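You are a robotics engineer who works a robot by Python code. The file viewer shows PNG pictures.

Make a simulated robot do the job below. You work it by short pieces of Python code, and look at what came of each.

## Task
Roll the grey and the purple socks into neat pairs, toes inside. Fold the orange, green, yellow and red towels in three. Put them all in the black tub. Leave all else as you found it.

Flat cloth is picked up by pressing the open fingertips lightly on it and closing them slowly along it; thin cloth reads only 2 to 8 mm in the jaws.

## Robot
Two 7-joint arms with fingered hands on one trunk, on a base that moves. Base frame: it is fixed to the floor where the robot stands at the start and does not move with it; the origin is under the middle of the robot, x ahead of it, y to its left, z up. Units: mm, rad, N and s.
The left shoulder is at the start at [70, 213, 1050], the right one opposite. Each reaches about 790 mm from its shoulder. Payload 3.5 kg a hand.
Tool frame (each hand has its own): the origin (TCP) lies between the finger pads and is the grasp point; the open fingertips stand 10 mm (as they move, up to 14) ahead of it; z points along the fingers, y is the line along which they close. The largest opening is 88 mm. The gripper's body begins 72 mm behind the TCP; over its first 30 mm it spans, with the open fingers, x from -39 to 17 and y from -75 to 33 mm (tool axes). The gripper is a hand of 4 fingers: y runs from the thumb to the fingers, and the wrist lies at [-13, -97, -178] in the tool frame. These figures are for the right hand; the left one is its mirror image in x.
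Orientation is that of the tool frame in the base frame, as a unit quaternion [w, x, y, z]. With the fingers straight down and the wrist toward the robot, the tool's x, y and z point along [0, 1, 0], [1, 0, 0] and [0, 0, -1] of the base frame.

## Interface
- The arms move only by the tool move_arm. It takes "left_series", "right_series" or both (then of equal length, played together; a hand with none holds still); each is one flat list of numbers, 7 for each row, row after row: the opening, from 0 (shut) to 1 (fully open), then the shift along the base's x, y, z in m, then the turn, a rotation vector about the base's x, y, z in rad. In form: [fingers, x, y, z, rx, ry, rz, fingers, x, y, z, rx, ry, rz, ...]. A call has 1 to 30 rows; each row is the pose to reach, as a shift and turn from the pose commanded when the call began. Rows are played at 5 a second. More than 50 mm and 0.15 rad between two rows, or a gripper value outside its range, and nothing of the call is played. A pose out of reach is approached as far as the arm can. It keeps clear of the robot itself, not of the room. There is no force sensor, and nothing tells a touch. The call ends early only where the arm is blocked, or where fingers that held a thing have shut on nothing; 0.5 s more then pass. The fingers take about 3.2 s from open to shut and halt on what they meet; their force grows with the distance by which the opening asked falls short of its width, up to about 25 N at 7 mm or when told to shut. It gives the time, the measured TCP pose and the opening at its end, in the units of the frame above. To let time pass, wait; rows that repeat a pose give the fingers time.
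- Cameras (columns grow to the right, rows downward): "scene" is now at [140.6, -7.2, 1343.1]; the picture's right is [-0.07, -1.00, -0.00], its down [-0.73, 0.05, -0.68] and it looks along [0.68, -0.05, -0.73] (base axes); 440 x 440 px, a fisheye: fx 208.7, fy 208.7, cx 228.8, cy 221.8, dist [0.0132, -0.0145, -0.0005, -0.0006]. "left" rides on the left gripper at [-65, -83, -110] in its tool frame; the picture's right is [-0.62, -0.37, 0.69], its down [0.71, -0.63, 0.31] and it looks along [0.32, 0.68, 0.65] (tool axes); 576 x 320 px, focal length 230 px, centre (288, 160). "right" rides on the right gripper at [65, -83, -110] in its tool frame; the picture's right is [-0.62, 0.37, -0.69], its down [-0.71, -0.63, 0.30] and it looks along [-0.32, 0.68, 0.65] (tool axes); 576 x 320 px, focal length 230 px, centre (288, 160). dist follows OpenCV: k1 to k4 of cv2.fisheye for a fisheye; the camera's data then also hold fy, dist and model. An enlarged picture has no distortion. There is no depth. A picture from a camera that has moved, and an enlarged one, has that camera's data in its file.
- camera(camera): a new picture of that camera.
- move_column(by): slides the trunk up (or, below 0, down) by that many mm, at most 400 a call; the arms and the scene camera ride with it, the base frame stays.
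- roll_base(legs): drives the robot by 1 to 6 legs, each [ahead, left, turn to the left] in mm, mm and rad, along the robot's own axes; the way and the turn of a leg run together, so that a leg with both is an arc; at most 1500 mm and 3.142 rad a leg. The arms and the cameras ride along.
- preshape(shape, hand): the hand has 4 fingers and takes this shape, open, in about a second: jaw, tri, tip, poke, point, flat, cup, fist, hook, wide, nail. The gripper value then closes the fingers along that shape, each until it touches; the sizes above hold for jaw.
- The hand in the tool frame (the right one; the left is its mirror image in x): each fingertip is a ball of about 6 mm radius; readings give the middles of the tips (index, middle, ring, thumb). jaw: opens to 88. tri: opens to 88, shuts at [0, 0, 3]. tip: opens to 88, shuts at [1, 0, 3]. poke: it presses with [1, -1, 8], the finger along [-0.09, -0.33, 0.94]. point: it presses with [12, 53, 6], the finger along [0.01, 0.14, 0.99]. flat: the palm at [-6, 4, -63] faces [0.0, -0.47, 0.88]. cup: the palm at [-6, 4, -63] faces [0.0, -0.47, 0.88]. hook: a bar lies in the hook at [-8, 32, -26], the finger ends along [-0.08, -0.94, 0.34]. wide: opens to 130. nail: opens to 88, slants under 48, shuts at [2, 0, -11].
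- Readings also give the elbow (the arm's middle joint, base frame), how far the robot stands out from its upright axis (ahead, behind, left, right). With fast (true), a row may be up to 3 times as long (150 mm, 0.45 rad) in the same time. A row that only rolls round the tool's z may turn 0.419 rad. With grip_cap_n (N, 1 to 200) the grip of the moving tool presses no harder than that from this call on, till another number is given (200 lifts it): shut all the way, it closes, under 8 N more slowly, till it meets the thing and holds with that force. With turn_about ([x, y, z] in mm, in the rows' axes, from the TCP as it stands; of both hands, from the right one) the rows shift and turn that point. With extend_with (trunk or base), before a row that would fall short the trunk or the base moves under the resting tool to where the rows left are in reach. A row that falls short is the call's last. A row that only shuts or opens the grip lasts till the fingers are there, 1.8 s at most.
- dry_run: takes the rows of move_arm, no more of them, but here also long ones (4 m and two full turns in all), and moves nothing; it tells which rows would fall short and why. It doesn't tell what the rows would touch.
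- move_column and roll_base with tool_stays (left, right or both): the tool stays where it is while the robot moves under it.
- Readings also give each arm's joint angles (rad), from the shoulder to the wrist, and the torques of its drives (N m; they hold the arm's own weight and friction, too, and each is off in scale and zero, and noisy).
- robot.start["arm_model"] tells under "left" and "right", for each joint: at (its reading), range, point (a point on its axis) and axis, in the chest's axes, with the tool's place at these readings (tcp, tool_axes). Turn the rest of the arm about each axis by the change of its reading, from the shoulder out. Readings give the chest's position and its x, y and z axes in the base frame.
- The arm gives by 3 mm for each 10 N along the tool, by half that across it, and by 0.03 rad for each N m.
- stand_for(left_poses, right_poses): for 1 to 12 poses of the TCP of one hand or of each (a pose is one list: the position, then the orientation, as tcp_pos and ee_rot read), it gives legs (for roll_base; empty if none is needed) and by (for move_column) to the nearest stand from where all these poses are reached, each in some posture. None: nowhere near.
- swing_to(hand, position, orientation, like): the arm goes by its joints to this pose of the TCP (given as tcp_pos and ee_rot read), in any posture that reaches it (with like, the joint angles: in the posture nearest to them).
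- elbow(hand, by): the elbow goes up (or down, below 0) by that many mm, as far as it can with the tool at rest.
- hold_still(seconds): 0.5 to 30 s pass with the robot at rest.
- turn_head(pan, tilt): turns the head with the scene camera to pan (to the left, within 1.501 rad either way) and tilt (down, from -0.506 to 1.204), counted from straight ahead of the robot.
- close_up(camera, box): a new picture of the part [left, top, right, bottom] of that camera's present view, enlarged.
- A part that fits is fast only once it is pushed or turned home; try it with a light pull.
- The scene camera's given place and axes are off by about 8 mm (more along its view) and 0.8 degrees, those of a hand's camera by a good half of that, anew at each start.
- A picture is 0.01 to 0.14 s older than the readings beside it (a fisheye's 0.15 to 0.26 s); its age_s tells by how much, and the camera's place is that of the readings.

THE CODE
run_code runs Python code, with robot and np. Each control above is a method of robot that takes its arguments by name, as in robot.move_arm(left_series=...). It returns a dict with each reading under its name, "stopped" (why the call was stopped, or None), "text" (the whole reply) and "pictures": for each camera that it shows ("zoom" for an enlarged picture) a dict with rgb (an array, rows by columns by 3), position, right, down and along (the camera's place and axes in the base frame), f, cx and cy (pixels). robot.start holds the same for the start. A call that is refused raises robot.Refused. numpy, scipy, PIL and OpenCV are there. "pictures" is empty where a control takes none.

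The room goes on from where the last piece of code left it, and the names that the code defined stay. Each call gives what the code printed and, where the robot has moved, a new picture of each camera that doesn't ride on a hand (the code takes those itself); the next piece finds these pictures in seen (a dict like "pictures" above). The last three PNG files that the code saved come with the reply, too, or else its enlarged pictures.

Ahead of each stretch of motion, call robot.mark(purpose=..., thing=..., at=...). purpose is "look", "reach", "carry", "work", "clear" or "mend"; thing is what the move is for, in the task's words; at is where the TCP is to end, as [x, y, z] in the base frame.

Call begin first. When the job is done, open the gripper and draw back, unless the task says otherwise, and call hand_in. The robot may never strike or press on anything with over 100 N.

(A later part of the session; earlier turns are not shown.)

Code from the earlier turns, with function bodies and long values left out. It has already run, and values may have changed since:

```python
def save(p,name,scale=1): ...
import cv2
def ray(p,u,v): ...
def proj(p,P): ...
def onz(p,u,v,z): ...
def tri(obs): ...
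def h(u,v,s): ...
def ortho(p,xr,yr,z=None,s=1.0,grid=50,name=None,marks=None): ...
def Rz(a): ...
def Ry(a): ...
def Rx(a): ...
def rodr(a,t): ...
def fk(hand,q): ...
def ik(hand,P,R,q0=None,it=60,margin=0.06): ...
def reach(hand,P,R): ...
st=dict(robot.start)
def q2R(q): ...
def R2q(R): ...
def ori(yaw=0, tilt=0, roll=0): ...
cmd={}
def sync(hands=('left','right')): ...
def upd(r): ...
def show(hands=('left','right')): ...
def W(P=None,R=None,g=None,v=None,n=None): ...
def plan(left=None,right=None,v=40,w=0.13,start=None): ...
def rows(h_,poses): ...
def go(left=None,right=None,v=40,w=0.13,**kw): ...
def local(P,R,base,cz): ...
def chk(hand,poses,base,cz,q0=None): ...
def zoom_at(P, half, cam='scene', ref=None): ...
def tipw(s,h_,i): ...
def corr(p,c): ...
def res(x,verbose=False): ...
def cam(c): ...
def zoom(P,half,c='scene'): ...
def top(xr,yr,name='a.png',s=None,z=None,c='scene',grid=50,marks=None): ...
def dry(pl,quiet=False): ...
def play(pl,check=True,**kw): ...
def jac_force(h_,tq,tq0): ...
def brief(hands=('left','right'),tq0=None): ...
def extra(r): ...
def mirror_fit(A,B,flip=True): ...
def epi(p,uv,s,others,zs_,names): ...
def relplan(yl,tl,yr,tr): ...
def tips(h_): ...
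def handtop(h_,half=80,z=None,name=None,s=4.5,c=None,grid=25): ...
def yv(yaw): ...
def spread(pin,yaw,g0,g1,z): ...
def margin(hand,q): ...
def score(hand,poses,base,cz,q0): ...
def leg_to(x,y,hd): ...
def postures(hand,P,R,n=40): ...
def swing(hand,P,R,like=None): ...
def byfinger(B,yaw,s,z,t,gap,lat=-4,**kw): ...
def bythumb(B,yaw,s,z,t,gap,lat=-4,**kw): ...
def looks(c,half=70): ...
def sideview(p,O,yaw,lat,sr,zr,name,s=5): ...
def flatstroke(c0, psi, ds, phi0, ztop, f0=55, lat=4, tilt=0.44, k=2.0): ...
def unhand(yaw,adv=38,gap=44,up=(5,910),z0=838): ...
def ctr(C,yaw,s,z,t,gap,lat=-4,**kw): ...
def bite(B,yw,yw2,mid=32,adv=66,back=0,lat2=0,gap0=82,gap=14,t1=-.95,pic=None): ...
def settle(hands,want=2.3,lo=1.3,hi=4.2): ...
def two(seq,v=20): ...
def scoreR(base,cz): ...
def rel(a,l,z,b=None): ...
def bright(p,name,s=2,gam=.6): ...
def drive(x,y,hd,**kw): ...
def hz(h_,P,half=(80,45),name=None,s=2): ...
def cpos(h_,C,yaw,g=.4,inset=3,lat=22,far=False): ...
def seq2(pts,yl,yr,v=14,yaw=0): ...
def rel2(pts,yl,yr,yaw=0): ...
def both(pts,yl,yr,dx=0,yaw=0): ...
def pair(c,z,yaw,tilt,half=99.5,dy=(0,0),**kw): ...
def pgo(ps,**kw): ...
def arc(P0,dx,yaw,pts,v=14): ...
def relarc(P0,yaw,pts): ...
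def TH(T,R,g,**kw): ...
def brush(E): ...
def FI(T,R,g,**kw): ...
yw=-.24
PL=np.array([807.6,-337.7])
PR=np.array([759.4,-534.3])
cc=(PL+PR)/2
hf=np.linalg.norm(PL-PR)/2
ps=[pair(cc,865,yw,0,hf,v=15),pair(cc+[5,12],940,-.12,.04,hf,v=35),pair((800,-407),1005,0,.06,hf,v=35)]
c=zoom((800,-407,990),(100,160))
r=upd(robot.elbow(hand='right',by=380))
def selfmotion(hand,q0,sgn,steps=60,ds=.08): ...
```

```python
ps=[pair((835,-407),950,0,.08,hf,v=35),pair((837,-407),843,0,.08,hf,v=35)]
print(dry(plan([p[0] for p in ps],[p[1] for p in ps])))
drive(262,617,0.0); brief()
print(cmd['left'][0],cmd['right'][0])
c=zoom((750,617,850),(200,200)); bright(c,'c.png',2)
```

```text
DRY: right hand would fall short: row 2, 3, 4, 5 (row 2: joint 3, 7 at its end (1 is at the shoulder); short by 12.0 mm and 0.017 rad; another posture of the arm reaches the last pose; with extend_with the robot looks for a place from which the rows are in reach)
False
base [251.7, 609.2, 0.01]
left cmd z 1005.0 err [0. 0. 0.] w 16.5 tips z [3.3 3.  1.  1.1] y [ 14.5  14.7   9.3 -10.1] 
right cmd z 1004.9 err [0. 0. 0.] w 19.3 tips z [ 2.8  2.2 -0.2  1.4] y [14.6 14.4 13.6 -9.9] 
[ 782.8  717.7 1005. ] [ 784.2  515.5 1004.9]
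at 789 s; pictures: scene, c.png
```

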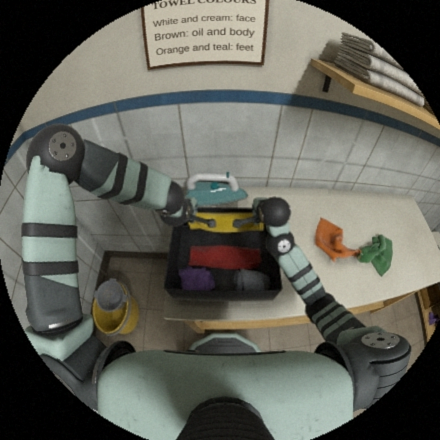

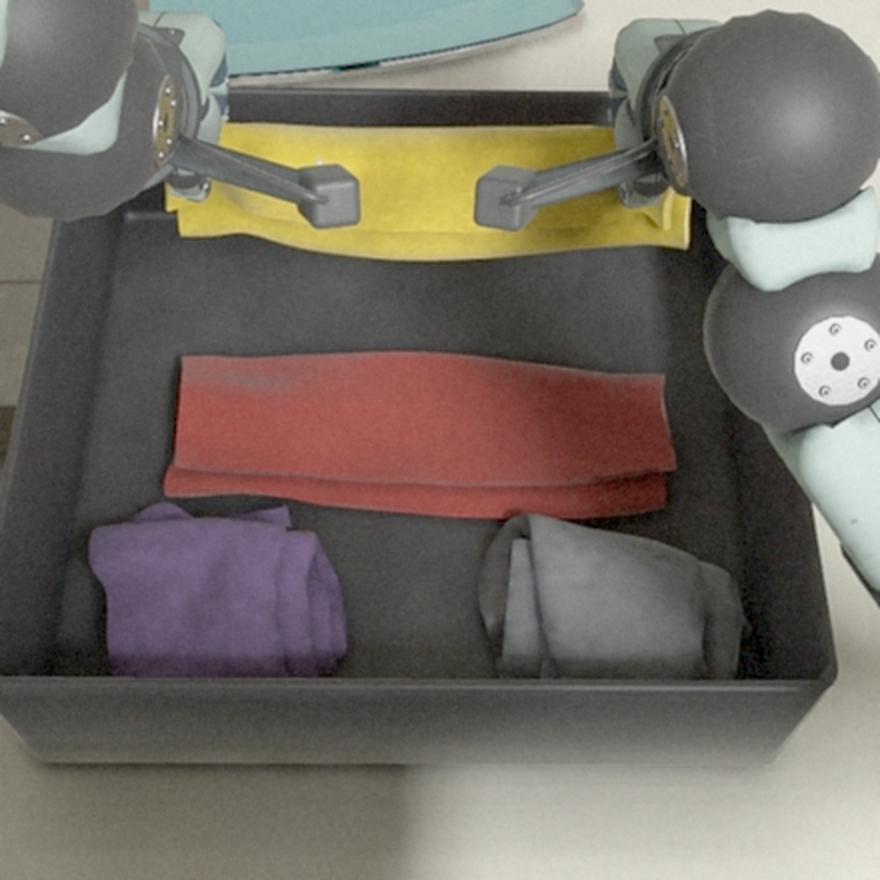

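```python
def tr(name,pts,dyr=0):
    ps=[pair((x,617),z,0,t,hf,dy=(0,dy_),v=30) for x,z,t,dy_ in pts]
    print(name,end=' '); return dry(plan([p[0] for p in ps],[p[1] for p in ps]))
tr('down first',[(780,900,.06,0),(800,870,.06,0),(826,843,.08,0)])
tr('tilt',[(790,950,.3,0),(815,880,.3,0),(826,843,.1,0)])
tr('yaw-',[(790,950,.1,-.15),(815,880,.1,-.15),(826,843,.1,0)])
tr('yaw+',[(790,950,.1,.15),(815,880,.1,.15),(826,843,.1,0)])
tr('back',[(750,960,.15,0),(745,880,.15,0),(826,843,.1,0)])
print(np.round(st['right_joint angles'],2))
```

```text
down first DRY: every row is in reach
tilt DRY: every row is in reach
yaw- DRY: every row is in reach
yaw+ DRY: right hand would fall short: row 1, 2, 3, 4, 5, 6 (row 1: joint 3, 7 at its end (1 is at the shoulder); short by 10.0 mm and 0.035 rad; another posture of the arm reaches the last pose; with extend_with the robot looks for a place from which the rows are in reach)
back DRY: every row is in reach
[ 0.48  0.21  2.56  1.98 -0.39  1.69 -2.91]
at 789 s; pictures: scene
```

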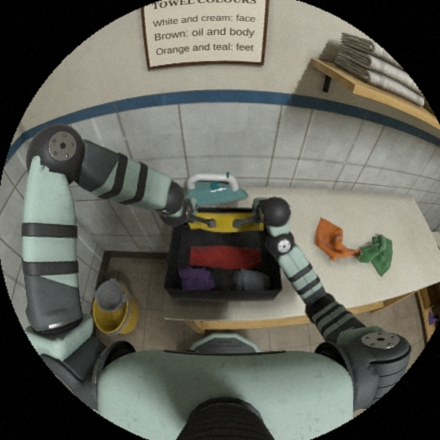

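```python
print('far rim',[onz(c,u_/2,v_/2,933).round() for u_,v_ in ((240,92),(590,95))],'far floor',onz(c,140/2,215/2,823).round())
print('red far',[onz(c,u_/2,v_/2,833).round() for u_,v_ in ((182,357),(420,352),(664,376))])
print('near rim',[onz(c,u_/2,v_/2,933).round() for u_,v_ in ((20,680),(825,682))])
ps=[pair((785,617),920,0,.1,hf,v=30),pair((815,617),875,0,.1,hf,v=20)]
pgo(ps); brief(); print(st['right_elbow'],np.round(st['right_joint angles'],2))
q=cam('left'); bright(q,'a.png',1.5); q=cam('right'); bright(q,'b.png',1.5)
```

```text
far rim [array([888., 715., 933.]), array([889., 525., 933.])] far floor [882. 786. 823.]
red far [array([780., 748., 833.]), array([785., 616., 833.]), array([771., 481., 833.])]
near rim [array([572., 778., 933.]), array([575., 445., 933.])]
left cmd z 875.0 err [-0.9  1.1 -0.5] w 15.8 tips z [3.3 3.  1.  1.1] y [ 14.5  14.7   9.3 -10.1] 
right cmd z 875.0 err [-0.4  1.1  0.6] w 19.2 tips z [ 2.8  2.2 -0.2  1.4] y [14.6 14.4 13.6 -9.9] 
[456.0, 341.0, 998.0] [ 0.37  0.26  2.52  1.66 -0.06  1.21 -2.52]
at 790 s; pictures: scene, a.png, b.png
```

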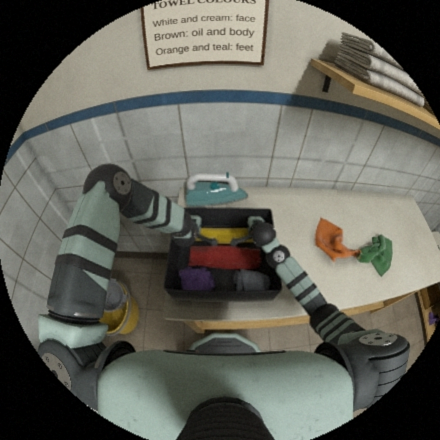

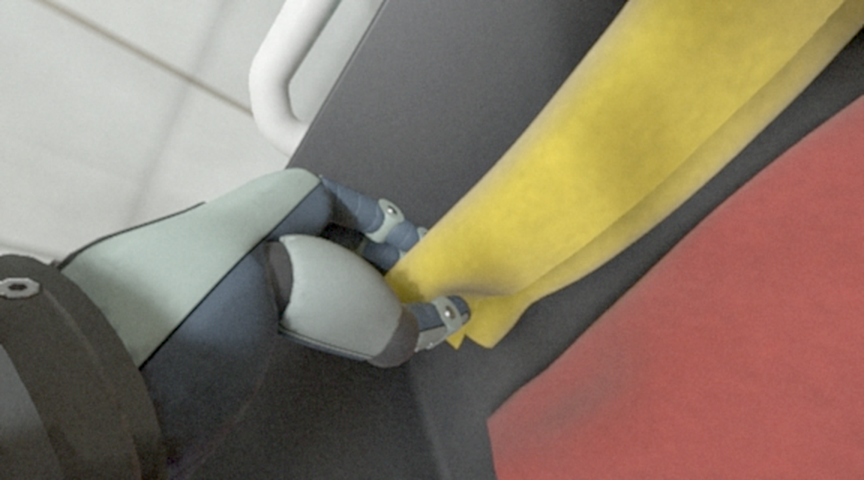

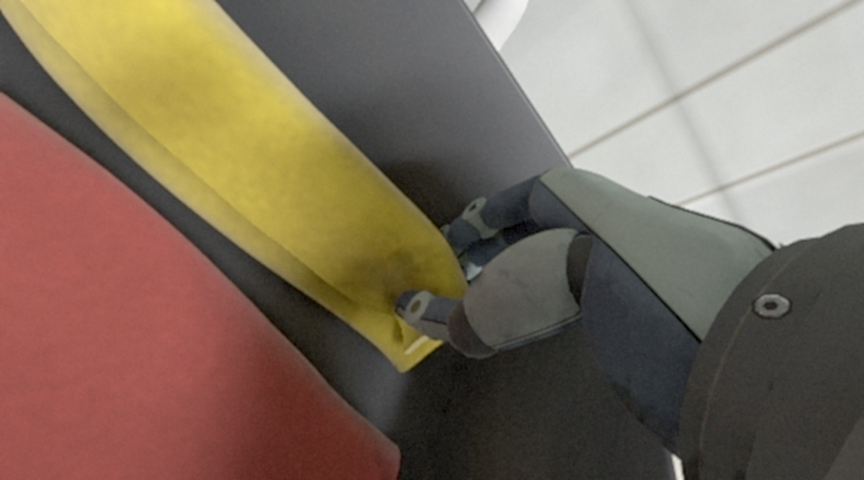

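```python
ps=[pair((822,617),853,0,.08,hf,v=12),pair((834,617),841,0,.05,hf,v=7)]
pgo(ps); brief()
robot.mark(purpose='clear',thing='yellow towel in the tub',at=[815,718,900])
ps=[pair((828,617),841,0,.05,hf,g=.6,n=10),pair((820,617),875,0,.08,hf,g=.55,v=15),pair((795,617),920,0,.1,hf,g=.4,v=25)]
pgo(ps); brief()
q=cam('left'); bright(q,'a.png',1.5); q=cam('right'); bright(q,'b.png',1.5)
c=zoom((790,617,850),(130,170)); bright(c,'c.png',2)
```

```text
left cmd z 841.0 err [-0.6  0.1  3.4] w 16.1 tips z [ 3.3  3.3 -0.4  1.1] y [ 14.5  14.7  10.7 -10.1] 
right cmd z 841.0 err [-1.8  1.1  3.2] w 19.1 tips z [ 2.8  2.2 -0.2  1.4] y [14.6 14.4 13.6 -9.9] 
left cmd z 920.0 err [-0.8  0.3  0.6] w 34.9 tips z [ 3.7  1.9 -0.7  1.9] y [ 23.8  24.8  24.  -23. ] 
right cmd z 920.0 err [-0.6  0.7  0.1] w 35.9 tips z [3.2 3.5 0.7 2.3] y [ 24.   23.7  23.5 -24.4]
at 797 s; pictures: scene, a.png, b.png, c.png
```

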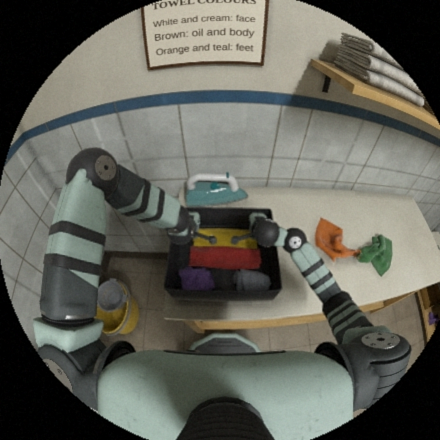

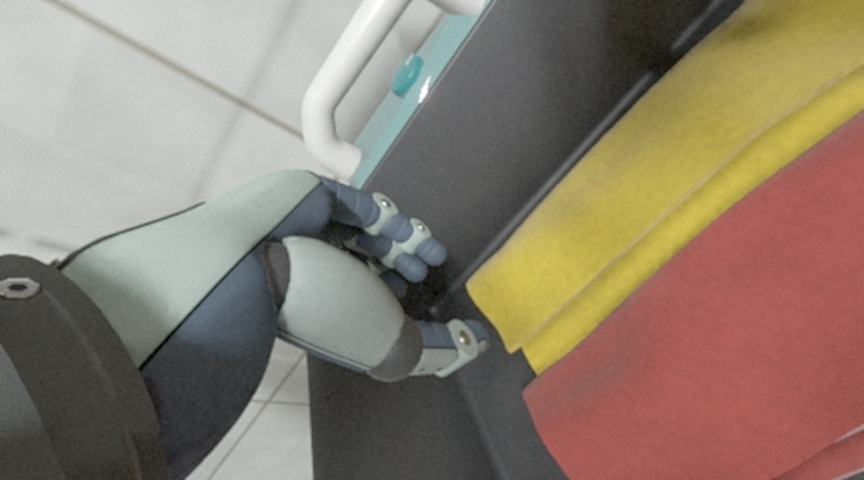

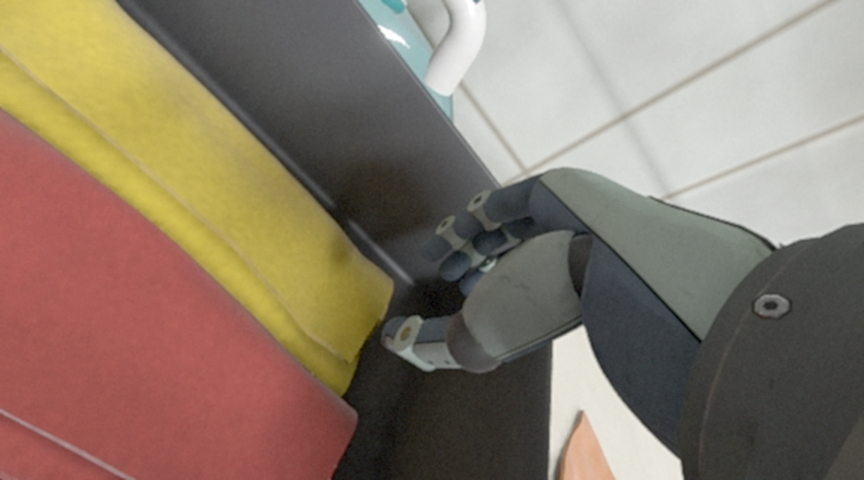

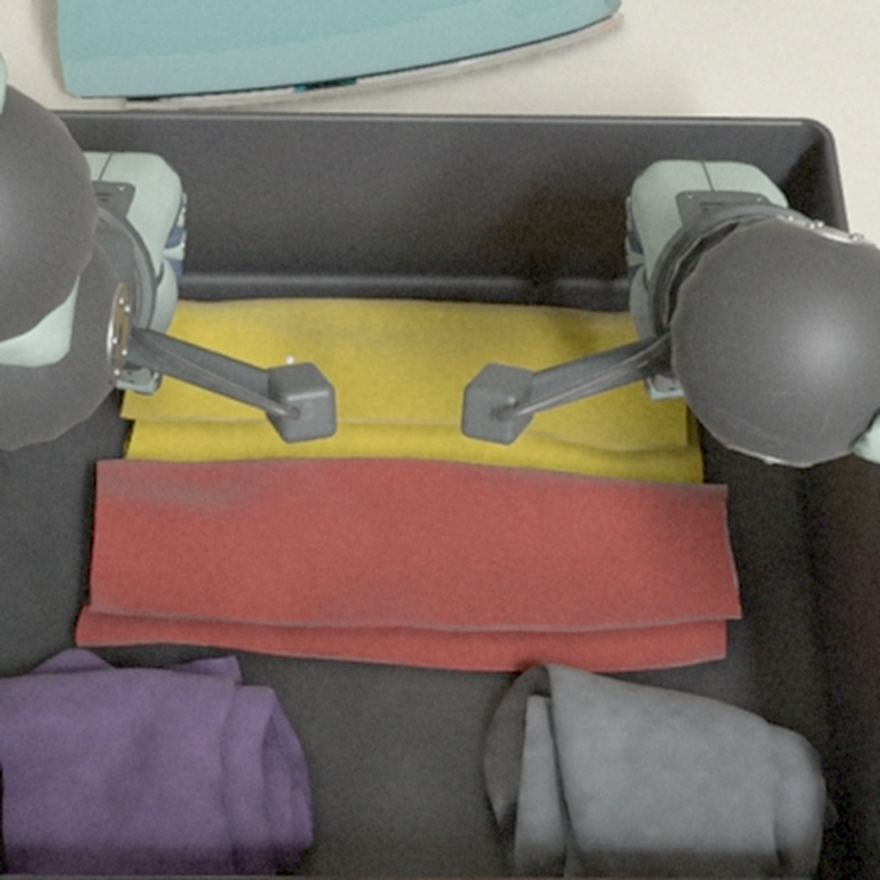

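```python
print(np.round(st['right_joint angles'],2))
for q_,e in selfmotion('right',st['right_joint angles'],-1,steps=60)[::5]: print(q_.round(2),e.round())
```

```text
[ 0.49  0.37  2.54  1.81  0.66  1.34 -1.81]
[ 0.51  0.38  2.53  1.81  0.71  1.34 -1.75] [ 484.  305. 1027.]
[ 0.61  0.43  2.44  1.78  0.92  1.29 -1.46] [ 504.  293. 1048.]
[ 0.76  0.49  2.27  1.76  1.05  1.21 -1.18] [ 527.  280. 1077.]
[ 0.94  0.54  2.03  1.76  1.09  1.12 -0.94] [ 550.  270. 1114.]
[ 1.14  0.56  1.76  1.76  1.07  1.02 -0.74] [ 570.  266. 1155.]
[ 1.34  0.54  1.49  1.77  1.02  0.92 -0.57] [ 586.  271. 1197.]
[ 1.53  0.48  1.21  1.78  0.93  0.82 -0.41] [ 600.  287. 1240.]
[ 1.71  0.38  0.95  1.79  0.83  0.73 -0.24] [ 609.  313. 1283.]
[ 1.86  0.23  0.7   1.81  0.69  0.64 -0.07] [ 613.  352. 1322.]
[1.97 0.04 0.48 1.82 0.54 0.57 0.11] [ 609.  402. 1351.]
[ 2.04 -0.17  0.27  1.83  0.36  0.52  0.29] [ 597.  458. 1367.]
[ 2.08 -0.4   0.06  1.84  0.18  0.49  0.47] [ 578.  516. 1367.]
at 797 s; pictures: none, as the robot has not moved
```

```python
r=upd(robot.elbow(hand='right',by=300)); print(extra(r),r['stopped'],st['right_elbow'],np.round(st['right_joint angles'],2))
sync()
ps=[pair((790,617),990,0,.1,hf+8,g=.4,v=35)]
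pgo(ps); print(st['right_elbow'],np.round(st['right_joint angles'],2))
robot.mark(purpose='reach',thing='orange and green towels',at=[900,178,860])
drive(272,-10,0.0)
print(cmd['left'][0],cmd['right'][0])
top((540,1040),(-300,330),'a.png',z=826)
q=cam('left'); save(q,'b.png',1.5); q=cam('right'); save(q,'c.png',1.5)
```

```text
['right hand out of reach, approached as far as the arm can: row 1'] None [613.8, 334.8, 1302.0] [ 1.79  0.3   0.83  1.8   0.76  0.69 -0.15]
[595.0, 313.0, 1352.1] [ 1.97  0.38  0.88  1.94  0.88  0.57 -0.1 ]
base [281.1, -9.5, 0.008]
[813.  105.3 990.1] [ 812.8 -113.4  989.6]
at 805 s; pictures: scene, a.png, b.png, c.png
```

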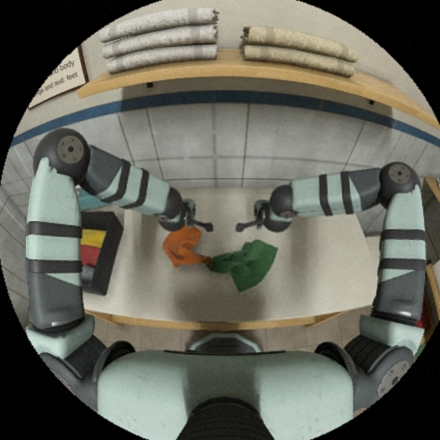

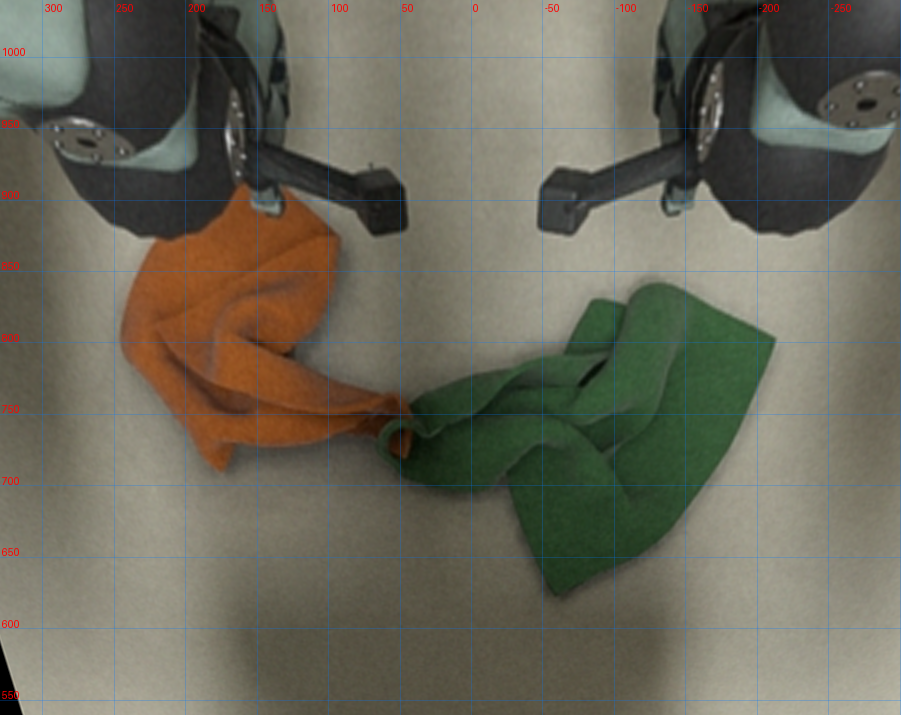

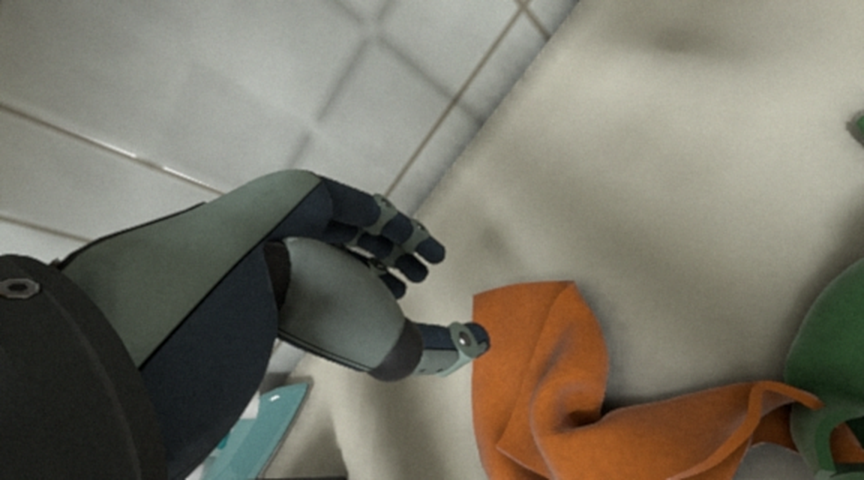

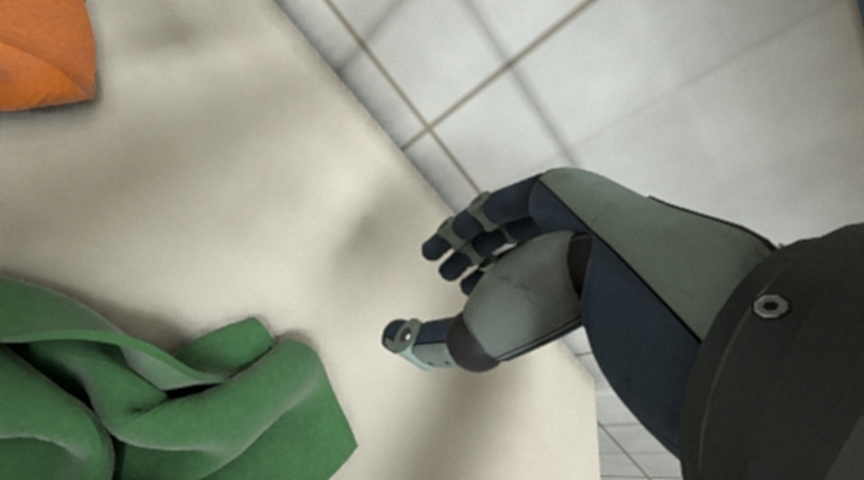

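```python
c=zoom((740,45,835),(45,45)); bright(c,'a.png',2,.7)
c=zoom((810,160,835),(130,130)); bright(c,'b.png',2,.8)
c=zoom((740,-80,835),(140,140)); bright(c,'c.png',2,.7)
```

```text
at 805 s; pictures: a.png, b.png, c.png
```

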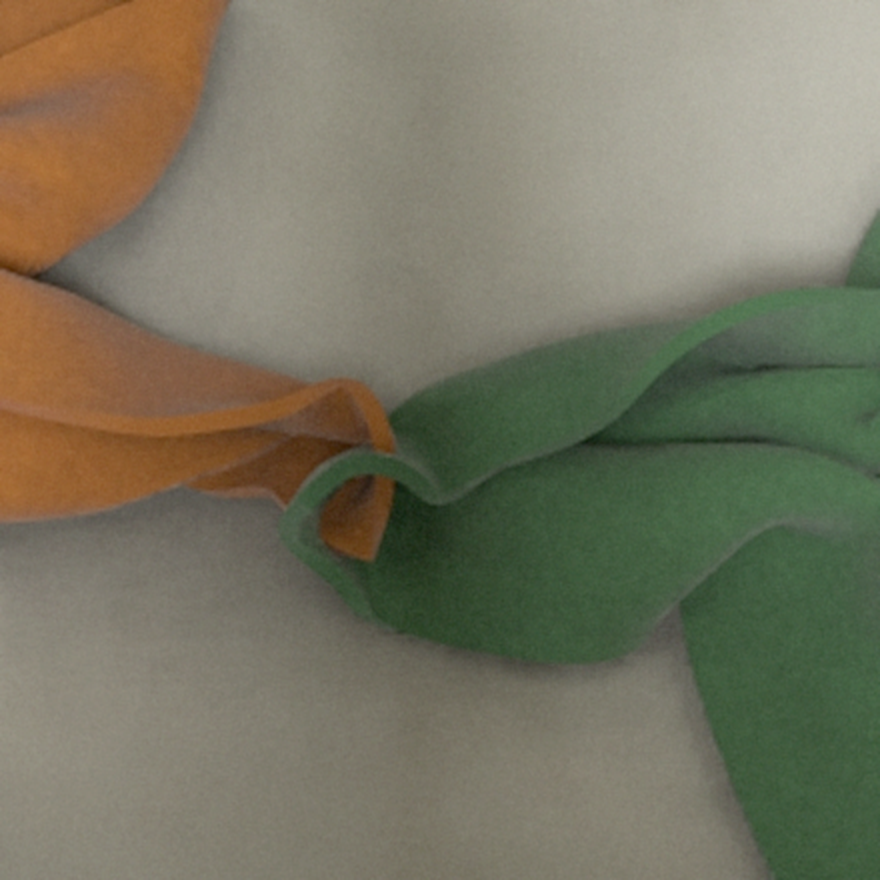

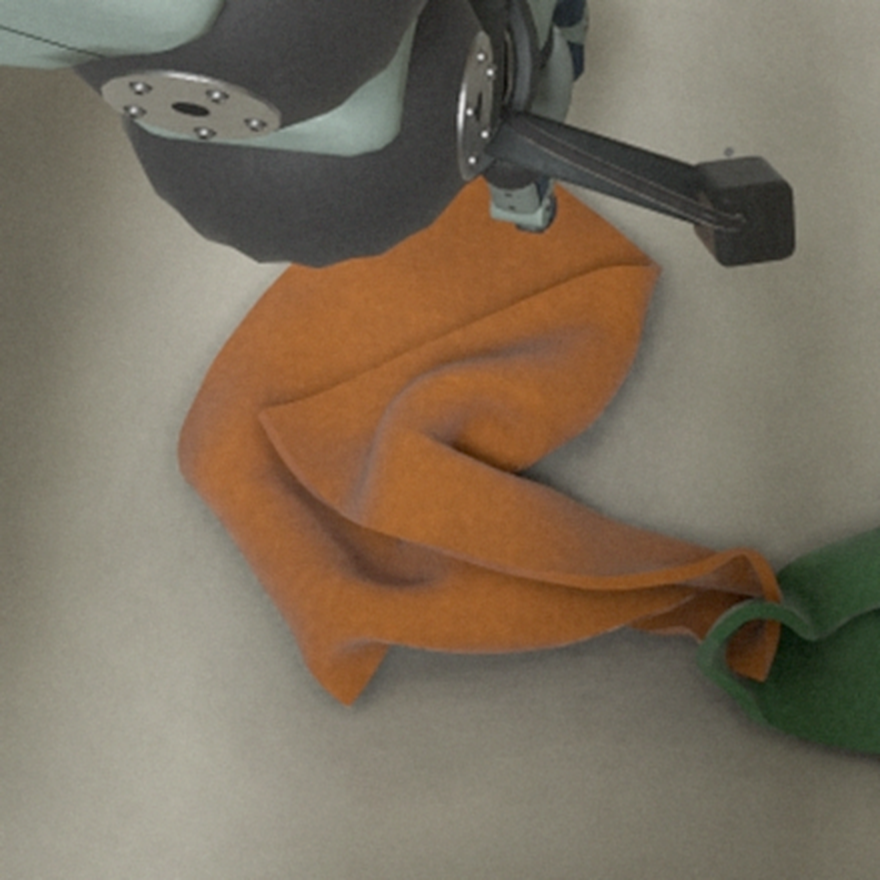

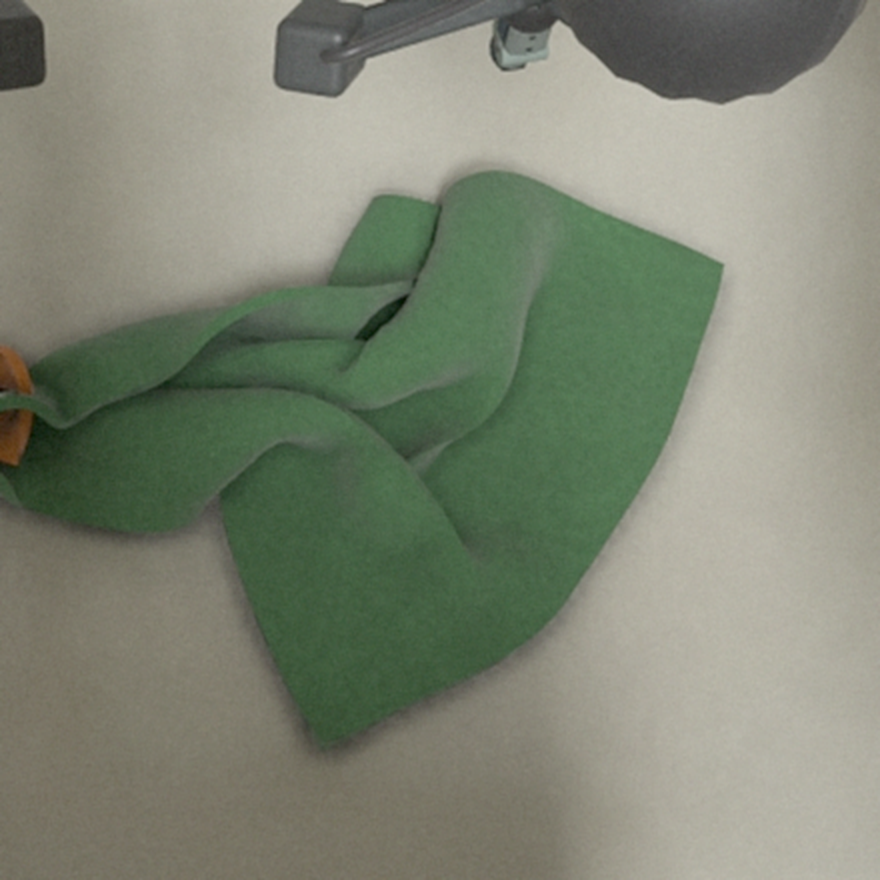

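```python
c=zoom((810,160,835),(130,130))
for z in (828,835,842): print(z,'A',onz(c,261/2,408/2,z).round(),'fold',onz(c,660/2,268/2,z).round(),'edge',onz(c,345/2,518/2,z).round())
ql=cam('left'); print('A',tri([(c,261/2,408/2),(ql,498/1.5,452/1.5)]),'D',onz(ql,473/1.5,296/1.5,823).round(1))
robot.mark(purpose='reach',thing='top corner of the orange towel',at=[805,195,840])
drive(276,140,0.0)
print(cmd['left'][0],cmd['right'][0])
L=[W((830,330,985),ori(-.2,.05),.4),W((860,400,1000),ori(-.4,.05),.4)]
R=[W((805,120,930),ori(.4,.05),.3),W((800,190,885),ori(.75,0),.3)]
go(L,R); brief()
a=hz('right',(808,200,835),(100,56),'a.png',1.8)
handtop('right',70,z=833,name='b.png',s=5.5);
```

```text
828 A [813. 220. 828.] fold [872.  91. 828.] edge [773. 185. 828.]
835 A [809. 218. 835.] fold [867.  90. 835.] edge [769. 183. 835.]
842 A [805. 215. 842.] fold [863.  89. 842.] edge [766. 181. 842.]
A (array([803.7, 214.3, 842.3]), [1.4, 1.4]) D [941.  178.9 823. ]
base [273.2, 137.5, 0.001]
[809.2 248.3 990.1] [806.8  29.9 989.4]
left cmd z 1000.0 err [-0.1  1.7 -0.2] w 34.6 tips z [ 3.7  2.5 -0.7  3.1] y [ 23.8  23.3  24.  -23.4] 
right cmd z 885.0 err [-0.2  1.   0.1] w 27.6 tips z [3.6 2.9 0.5 2. ] y [ 18.6  19.6  20.7 -19.6]
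at 809 s; pictures: scene, a.png, b.png
```

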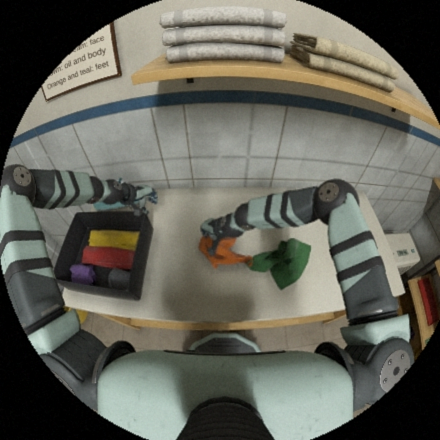

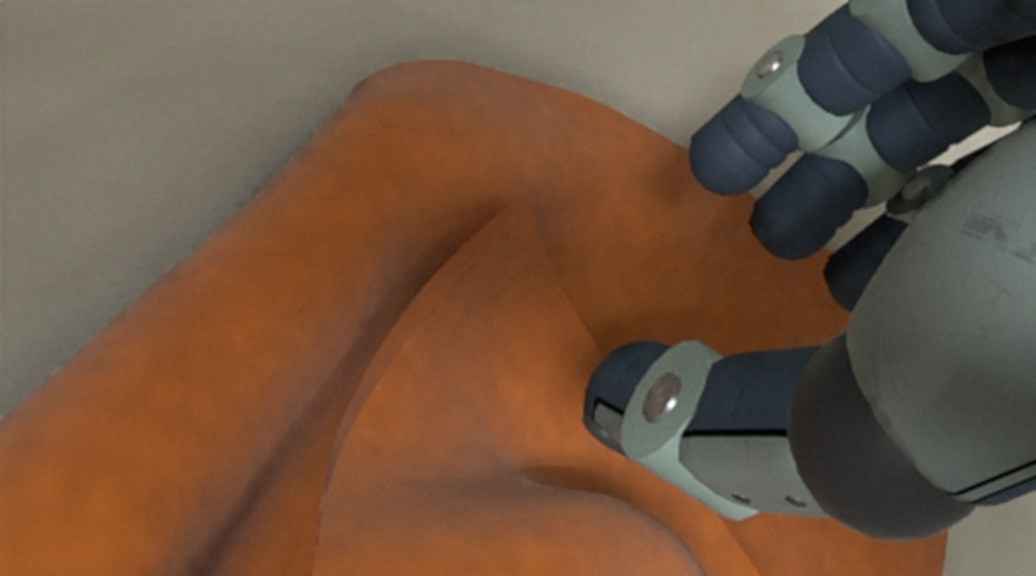

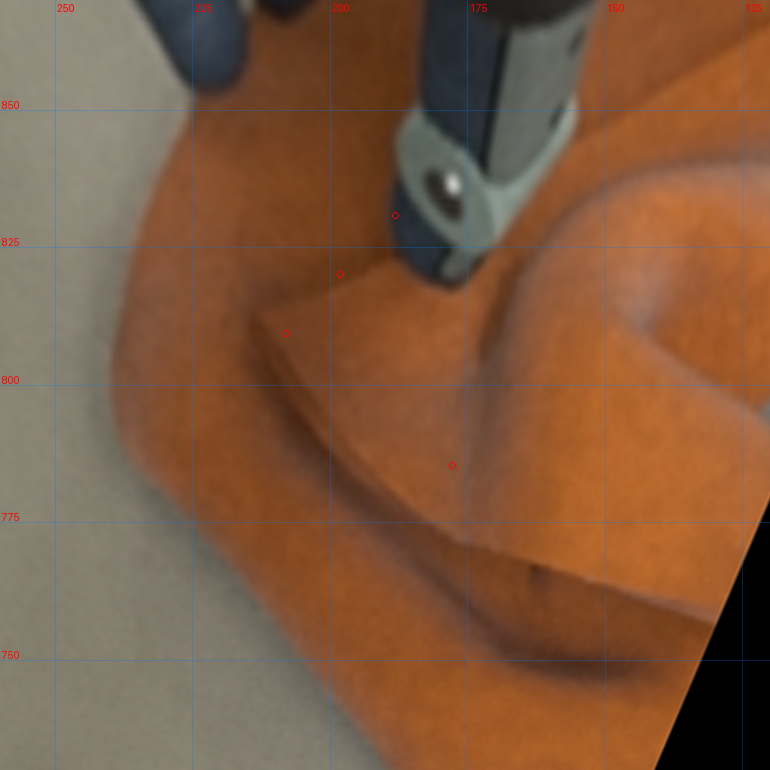

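```python
print('A',tri([(a,525/1.8,203/1.8),(c,261/2,408/2)]))
c2=zoom((800,190,835),(70,70)); save(c2,'a.png',2)
# heights along the near edge: intersect rays of the hand picture with the curve seen from the head
crv=[(261,408),(270,435),(290,470),(315,497),(345,518),(400,538),(480,560)]
from scipy.interpolate import interp1d
cv_=interp1d(np.arange(len(crv)),np.array(crv).T)
for pu in [(470,238),(420,295),(380,355),(345,425),(325,500),(316,570)]:
    best=min(((tri([(a,pu[0]/1.8,pu[1]/1.8),(c,*(cv_(t)/2))])) for t in np.linspace(0,6,200)),key=lambda r_:r_[1][0]); print(pu,best)
```

```text
A (array([798.1, 210.7, 853.9]), [0.8, 0.8])
(470, 238) (array([786.1, 205. , 855.5]), [0.0, 0.0])
(420, 295) (array([774.3, 197.3, 860.4]), [0.1, 0.1])
(380, 355) (array([766.4, 190.3, 862.5]), [0.0, 0.0])
(345, 425) (array([758.6, 182.8, 867.1]), [0.0, 0.0])
(325, 500) (array([751. , 175.7, 875.8]), [0.0, 0.0])
(316, 570) (array([743.4, 170.3, 888.3]), [0.0, 0.0])
at 809 s; pictures: a.png
```

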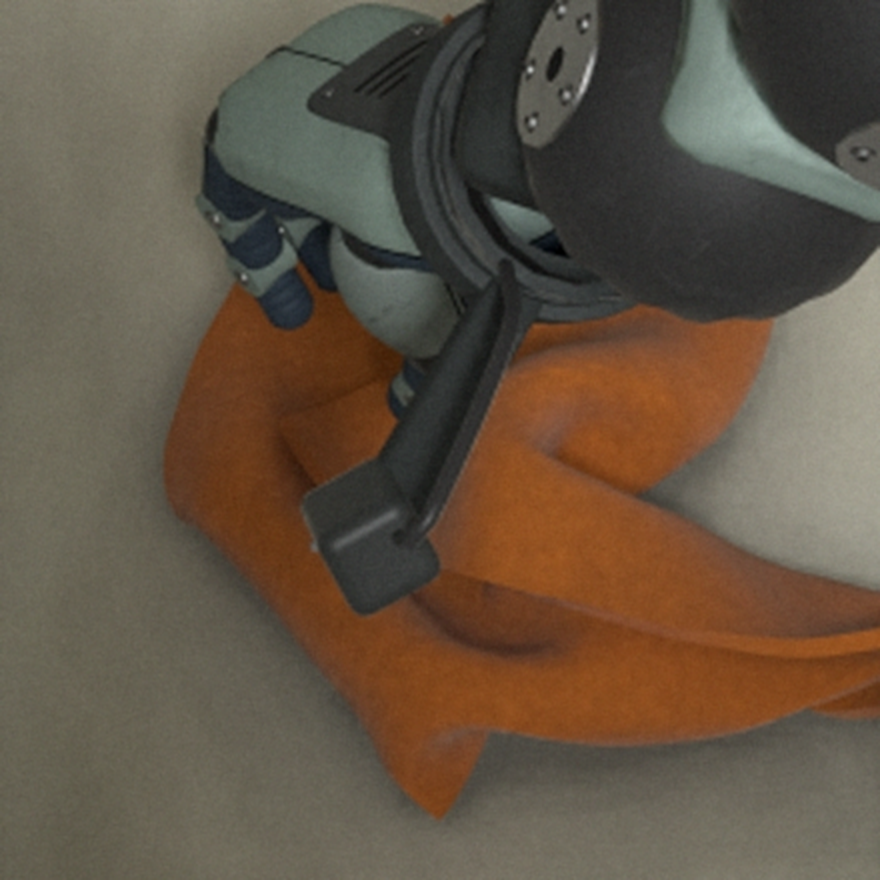

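```python
print(tri([(a,525/1.8,203/1.8),(c2,281/2,420/2)]))
print(tri([(c,261/2,408/2),(c2,281/2,420/2)]))
print(tri([(a,525/1.8,203/1.8),(c2,281/2,420/2),(c,261/2,408/2),(ql,498/1.5,452/1.5)]))
print('front tip',tri([(c,349/2,703/2),(c2,439/2,818/2)]))
for z in (828,835,842): print(onz(a,525/1.8,203/1.8,z).round(1),onz(c2,281/2,420/2,z).round(1))
```

```text
(array([801.1, 212.3, 847.7]), [1.3, 1.3])
(array([801.4, 213.4, 847.4]), [0.8, 0.8])
(array([802.8, 212.9, 844.8]), [1.5, 1.1, 1.5, 1.5])
front tip (array([707.5, 173.1, 830.4]), [0.5, 0.5])
[816.6 215.7 828. ] [811.4 215.4 828. ]
[811.4 214.2 835. ] [807.4 214.7 835. ]
[806.2 212.6 842. ] [803.5 213.9 842. ]
at 809 s; pictures: none, as the robot has not moved
```

```python
go(right=[W((800,190,862),ori(.6,0),.28,v=15),W((800,190,841),v=8)]); brief(['right'])
hz('right',cmd['right'][0],(90,50),'a.png',1.6);
```

```text
right cmd z 841.0 err [-0.3 -0.1  0.5] w 24.3 tips z [2.9 3.1 0.2 2.6] y [ 17.5  17.6  18.6 -18.7]
at 811 s; pictures: scene, a.png
```

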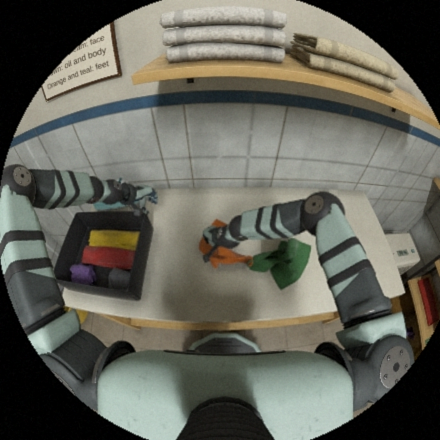

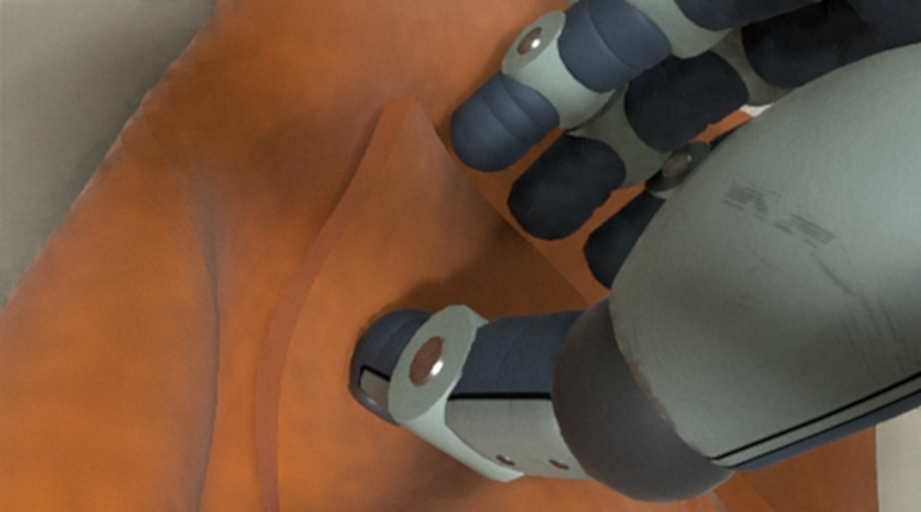

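```python
go(right=[W((800,190,837),ori(.6,-.04),v=4)]); brief(['right'])
hz('right',cmd['right'][0],(90,50),'a.png',1.4)
go(right=[W(g=0,n=6),W(n=1)],grip_cap_n=12); brief(['right'])
hz('right',cmd['right'][0],(90,50),'b.png',1.6);
```

```text
right cmd z 837.0 err [-0.5  0.   1.1] w 24.4 tips z [2.9 3.1 0.2 2.5] y [ 17.5  17.6  18.6 -19.2] 
right cmd z 837.0 err [-0.5 -0.3  1.1] w 10.3 tips z [ 2.3  1.8  0.2 -0.4] y [ 9.3  9.4  7.4 -6.6]
at 813 s; pictures: scene, a.png, b.png
```

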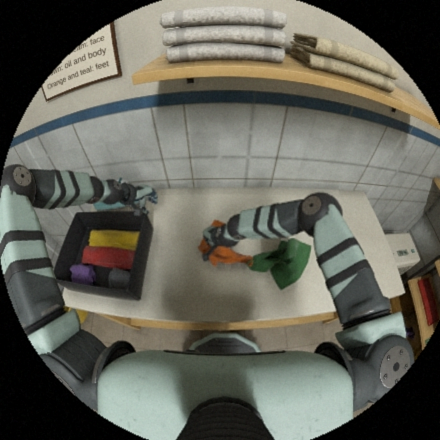

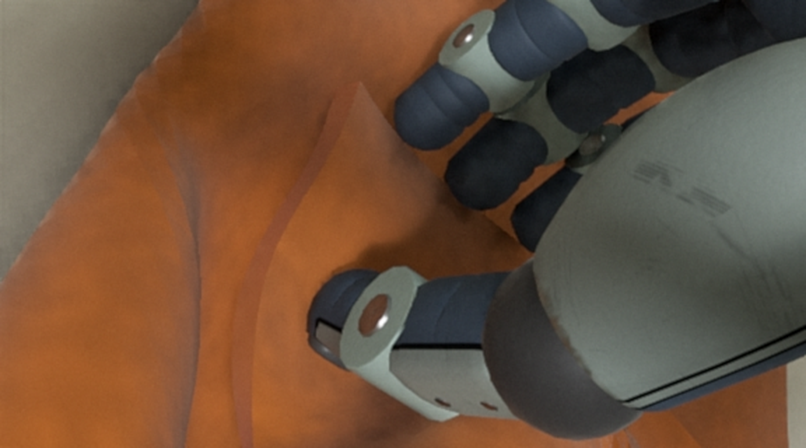

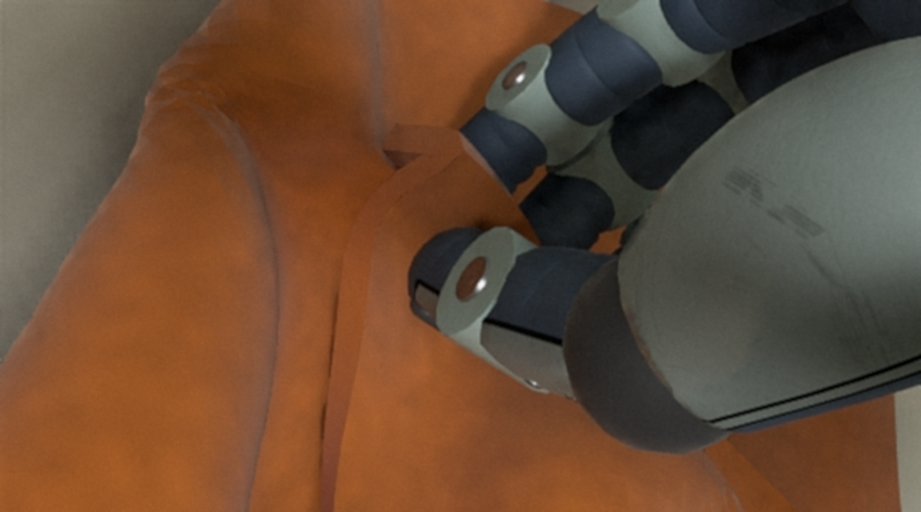

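```python
robot.mark(purpose='work',thing='open out the orange towel',at=[925,-10,880])
go(right=[W((803,186,865),v=12),W((820,160,910),ori(.55,0),v=22)]); brief(['right'])
go(right=[W((870,70,925),ori(.4,0),v=28),W((915,-15,885),ori(.3,0),v=25)],left=[W((890,340,985),ori(-.3,0)),W((905,290,950),ori(-.2,0))]); brief(['right'])
top((640,1040),(-100,300),'a.png',z=826,grid=25)
q=cam('left'); save(q,'b.png',1.5); q=cam('right'); save(q,'c.png',1.5)
```

```text
right cmd z 910.0 err [-0.2 -0.1  0.7] w 9.4 tips z [ 3.1  2.5 -0.4  1.2] y [ 9.5  7.9  6.3 -4.1] 
right cmd z 885.0 err [-0.5 -0.1  0.1] w 8.8 tips z [3.1 2.5 0.2 1.2] y [ 9.5  7.9  5.  -4.1]
at 818 s; pictures: scene, a.png, b.png, c.png
```

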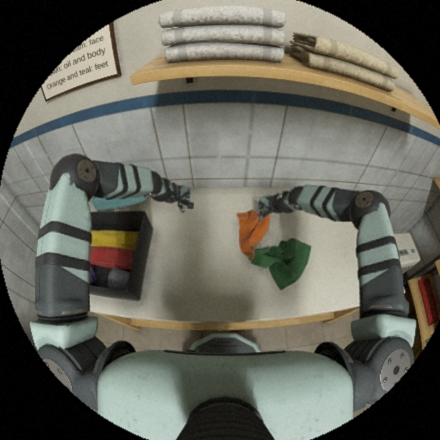

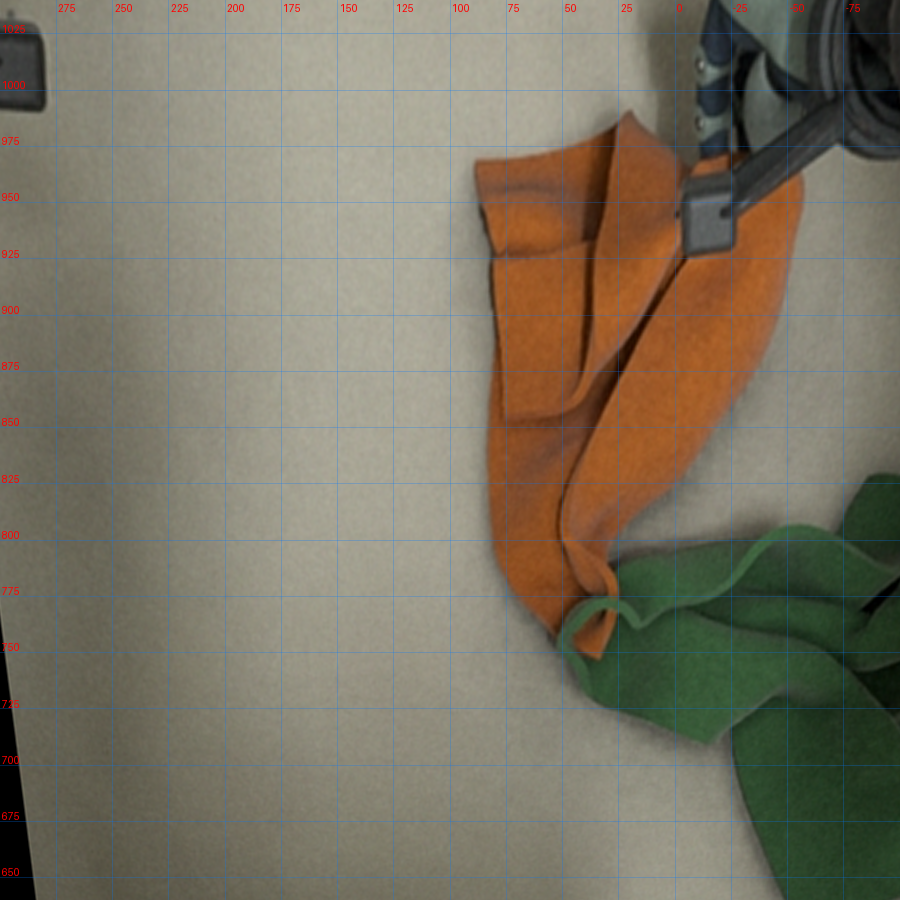

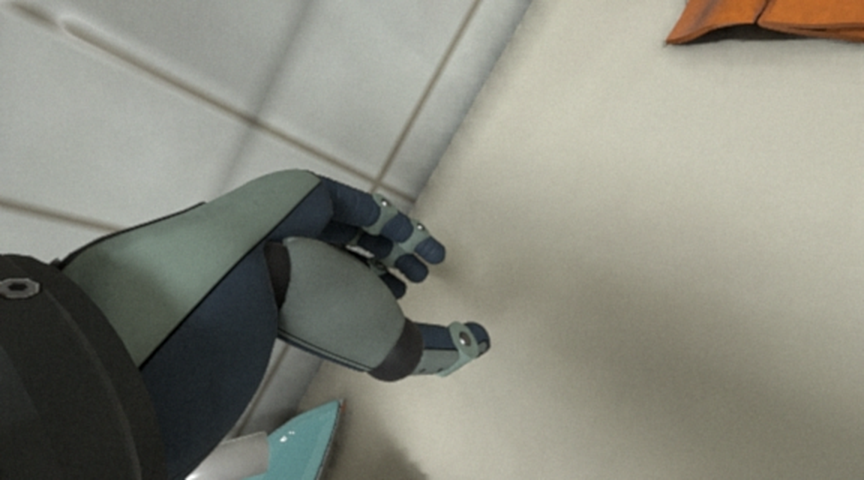

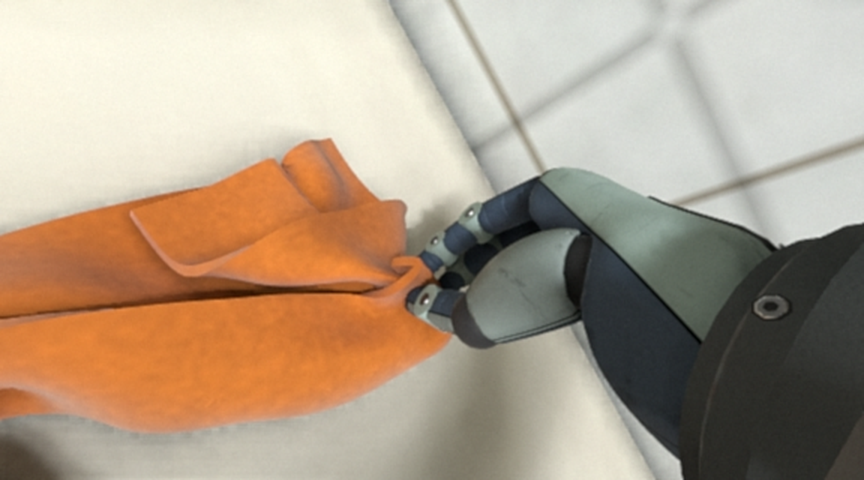

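```python
c=zoom((880,25,840),(110,110)); save(c,'a.png',2)
a=hz('right',(915,20,850),(130,72),'b.png',2)
b=hz('left',(920,80,830),(90,50),'c.png',2)
```

```text
at 818 s; pictures: a.png, b.png, c.png
```

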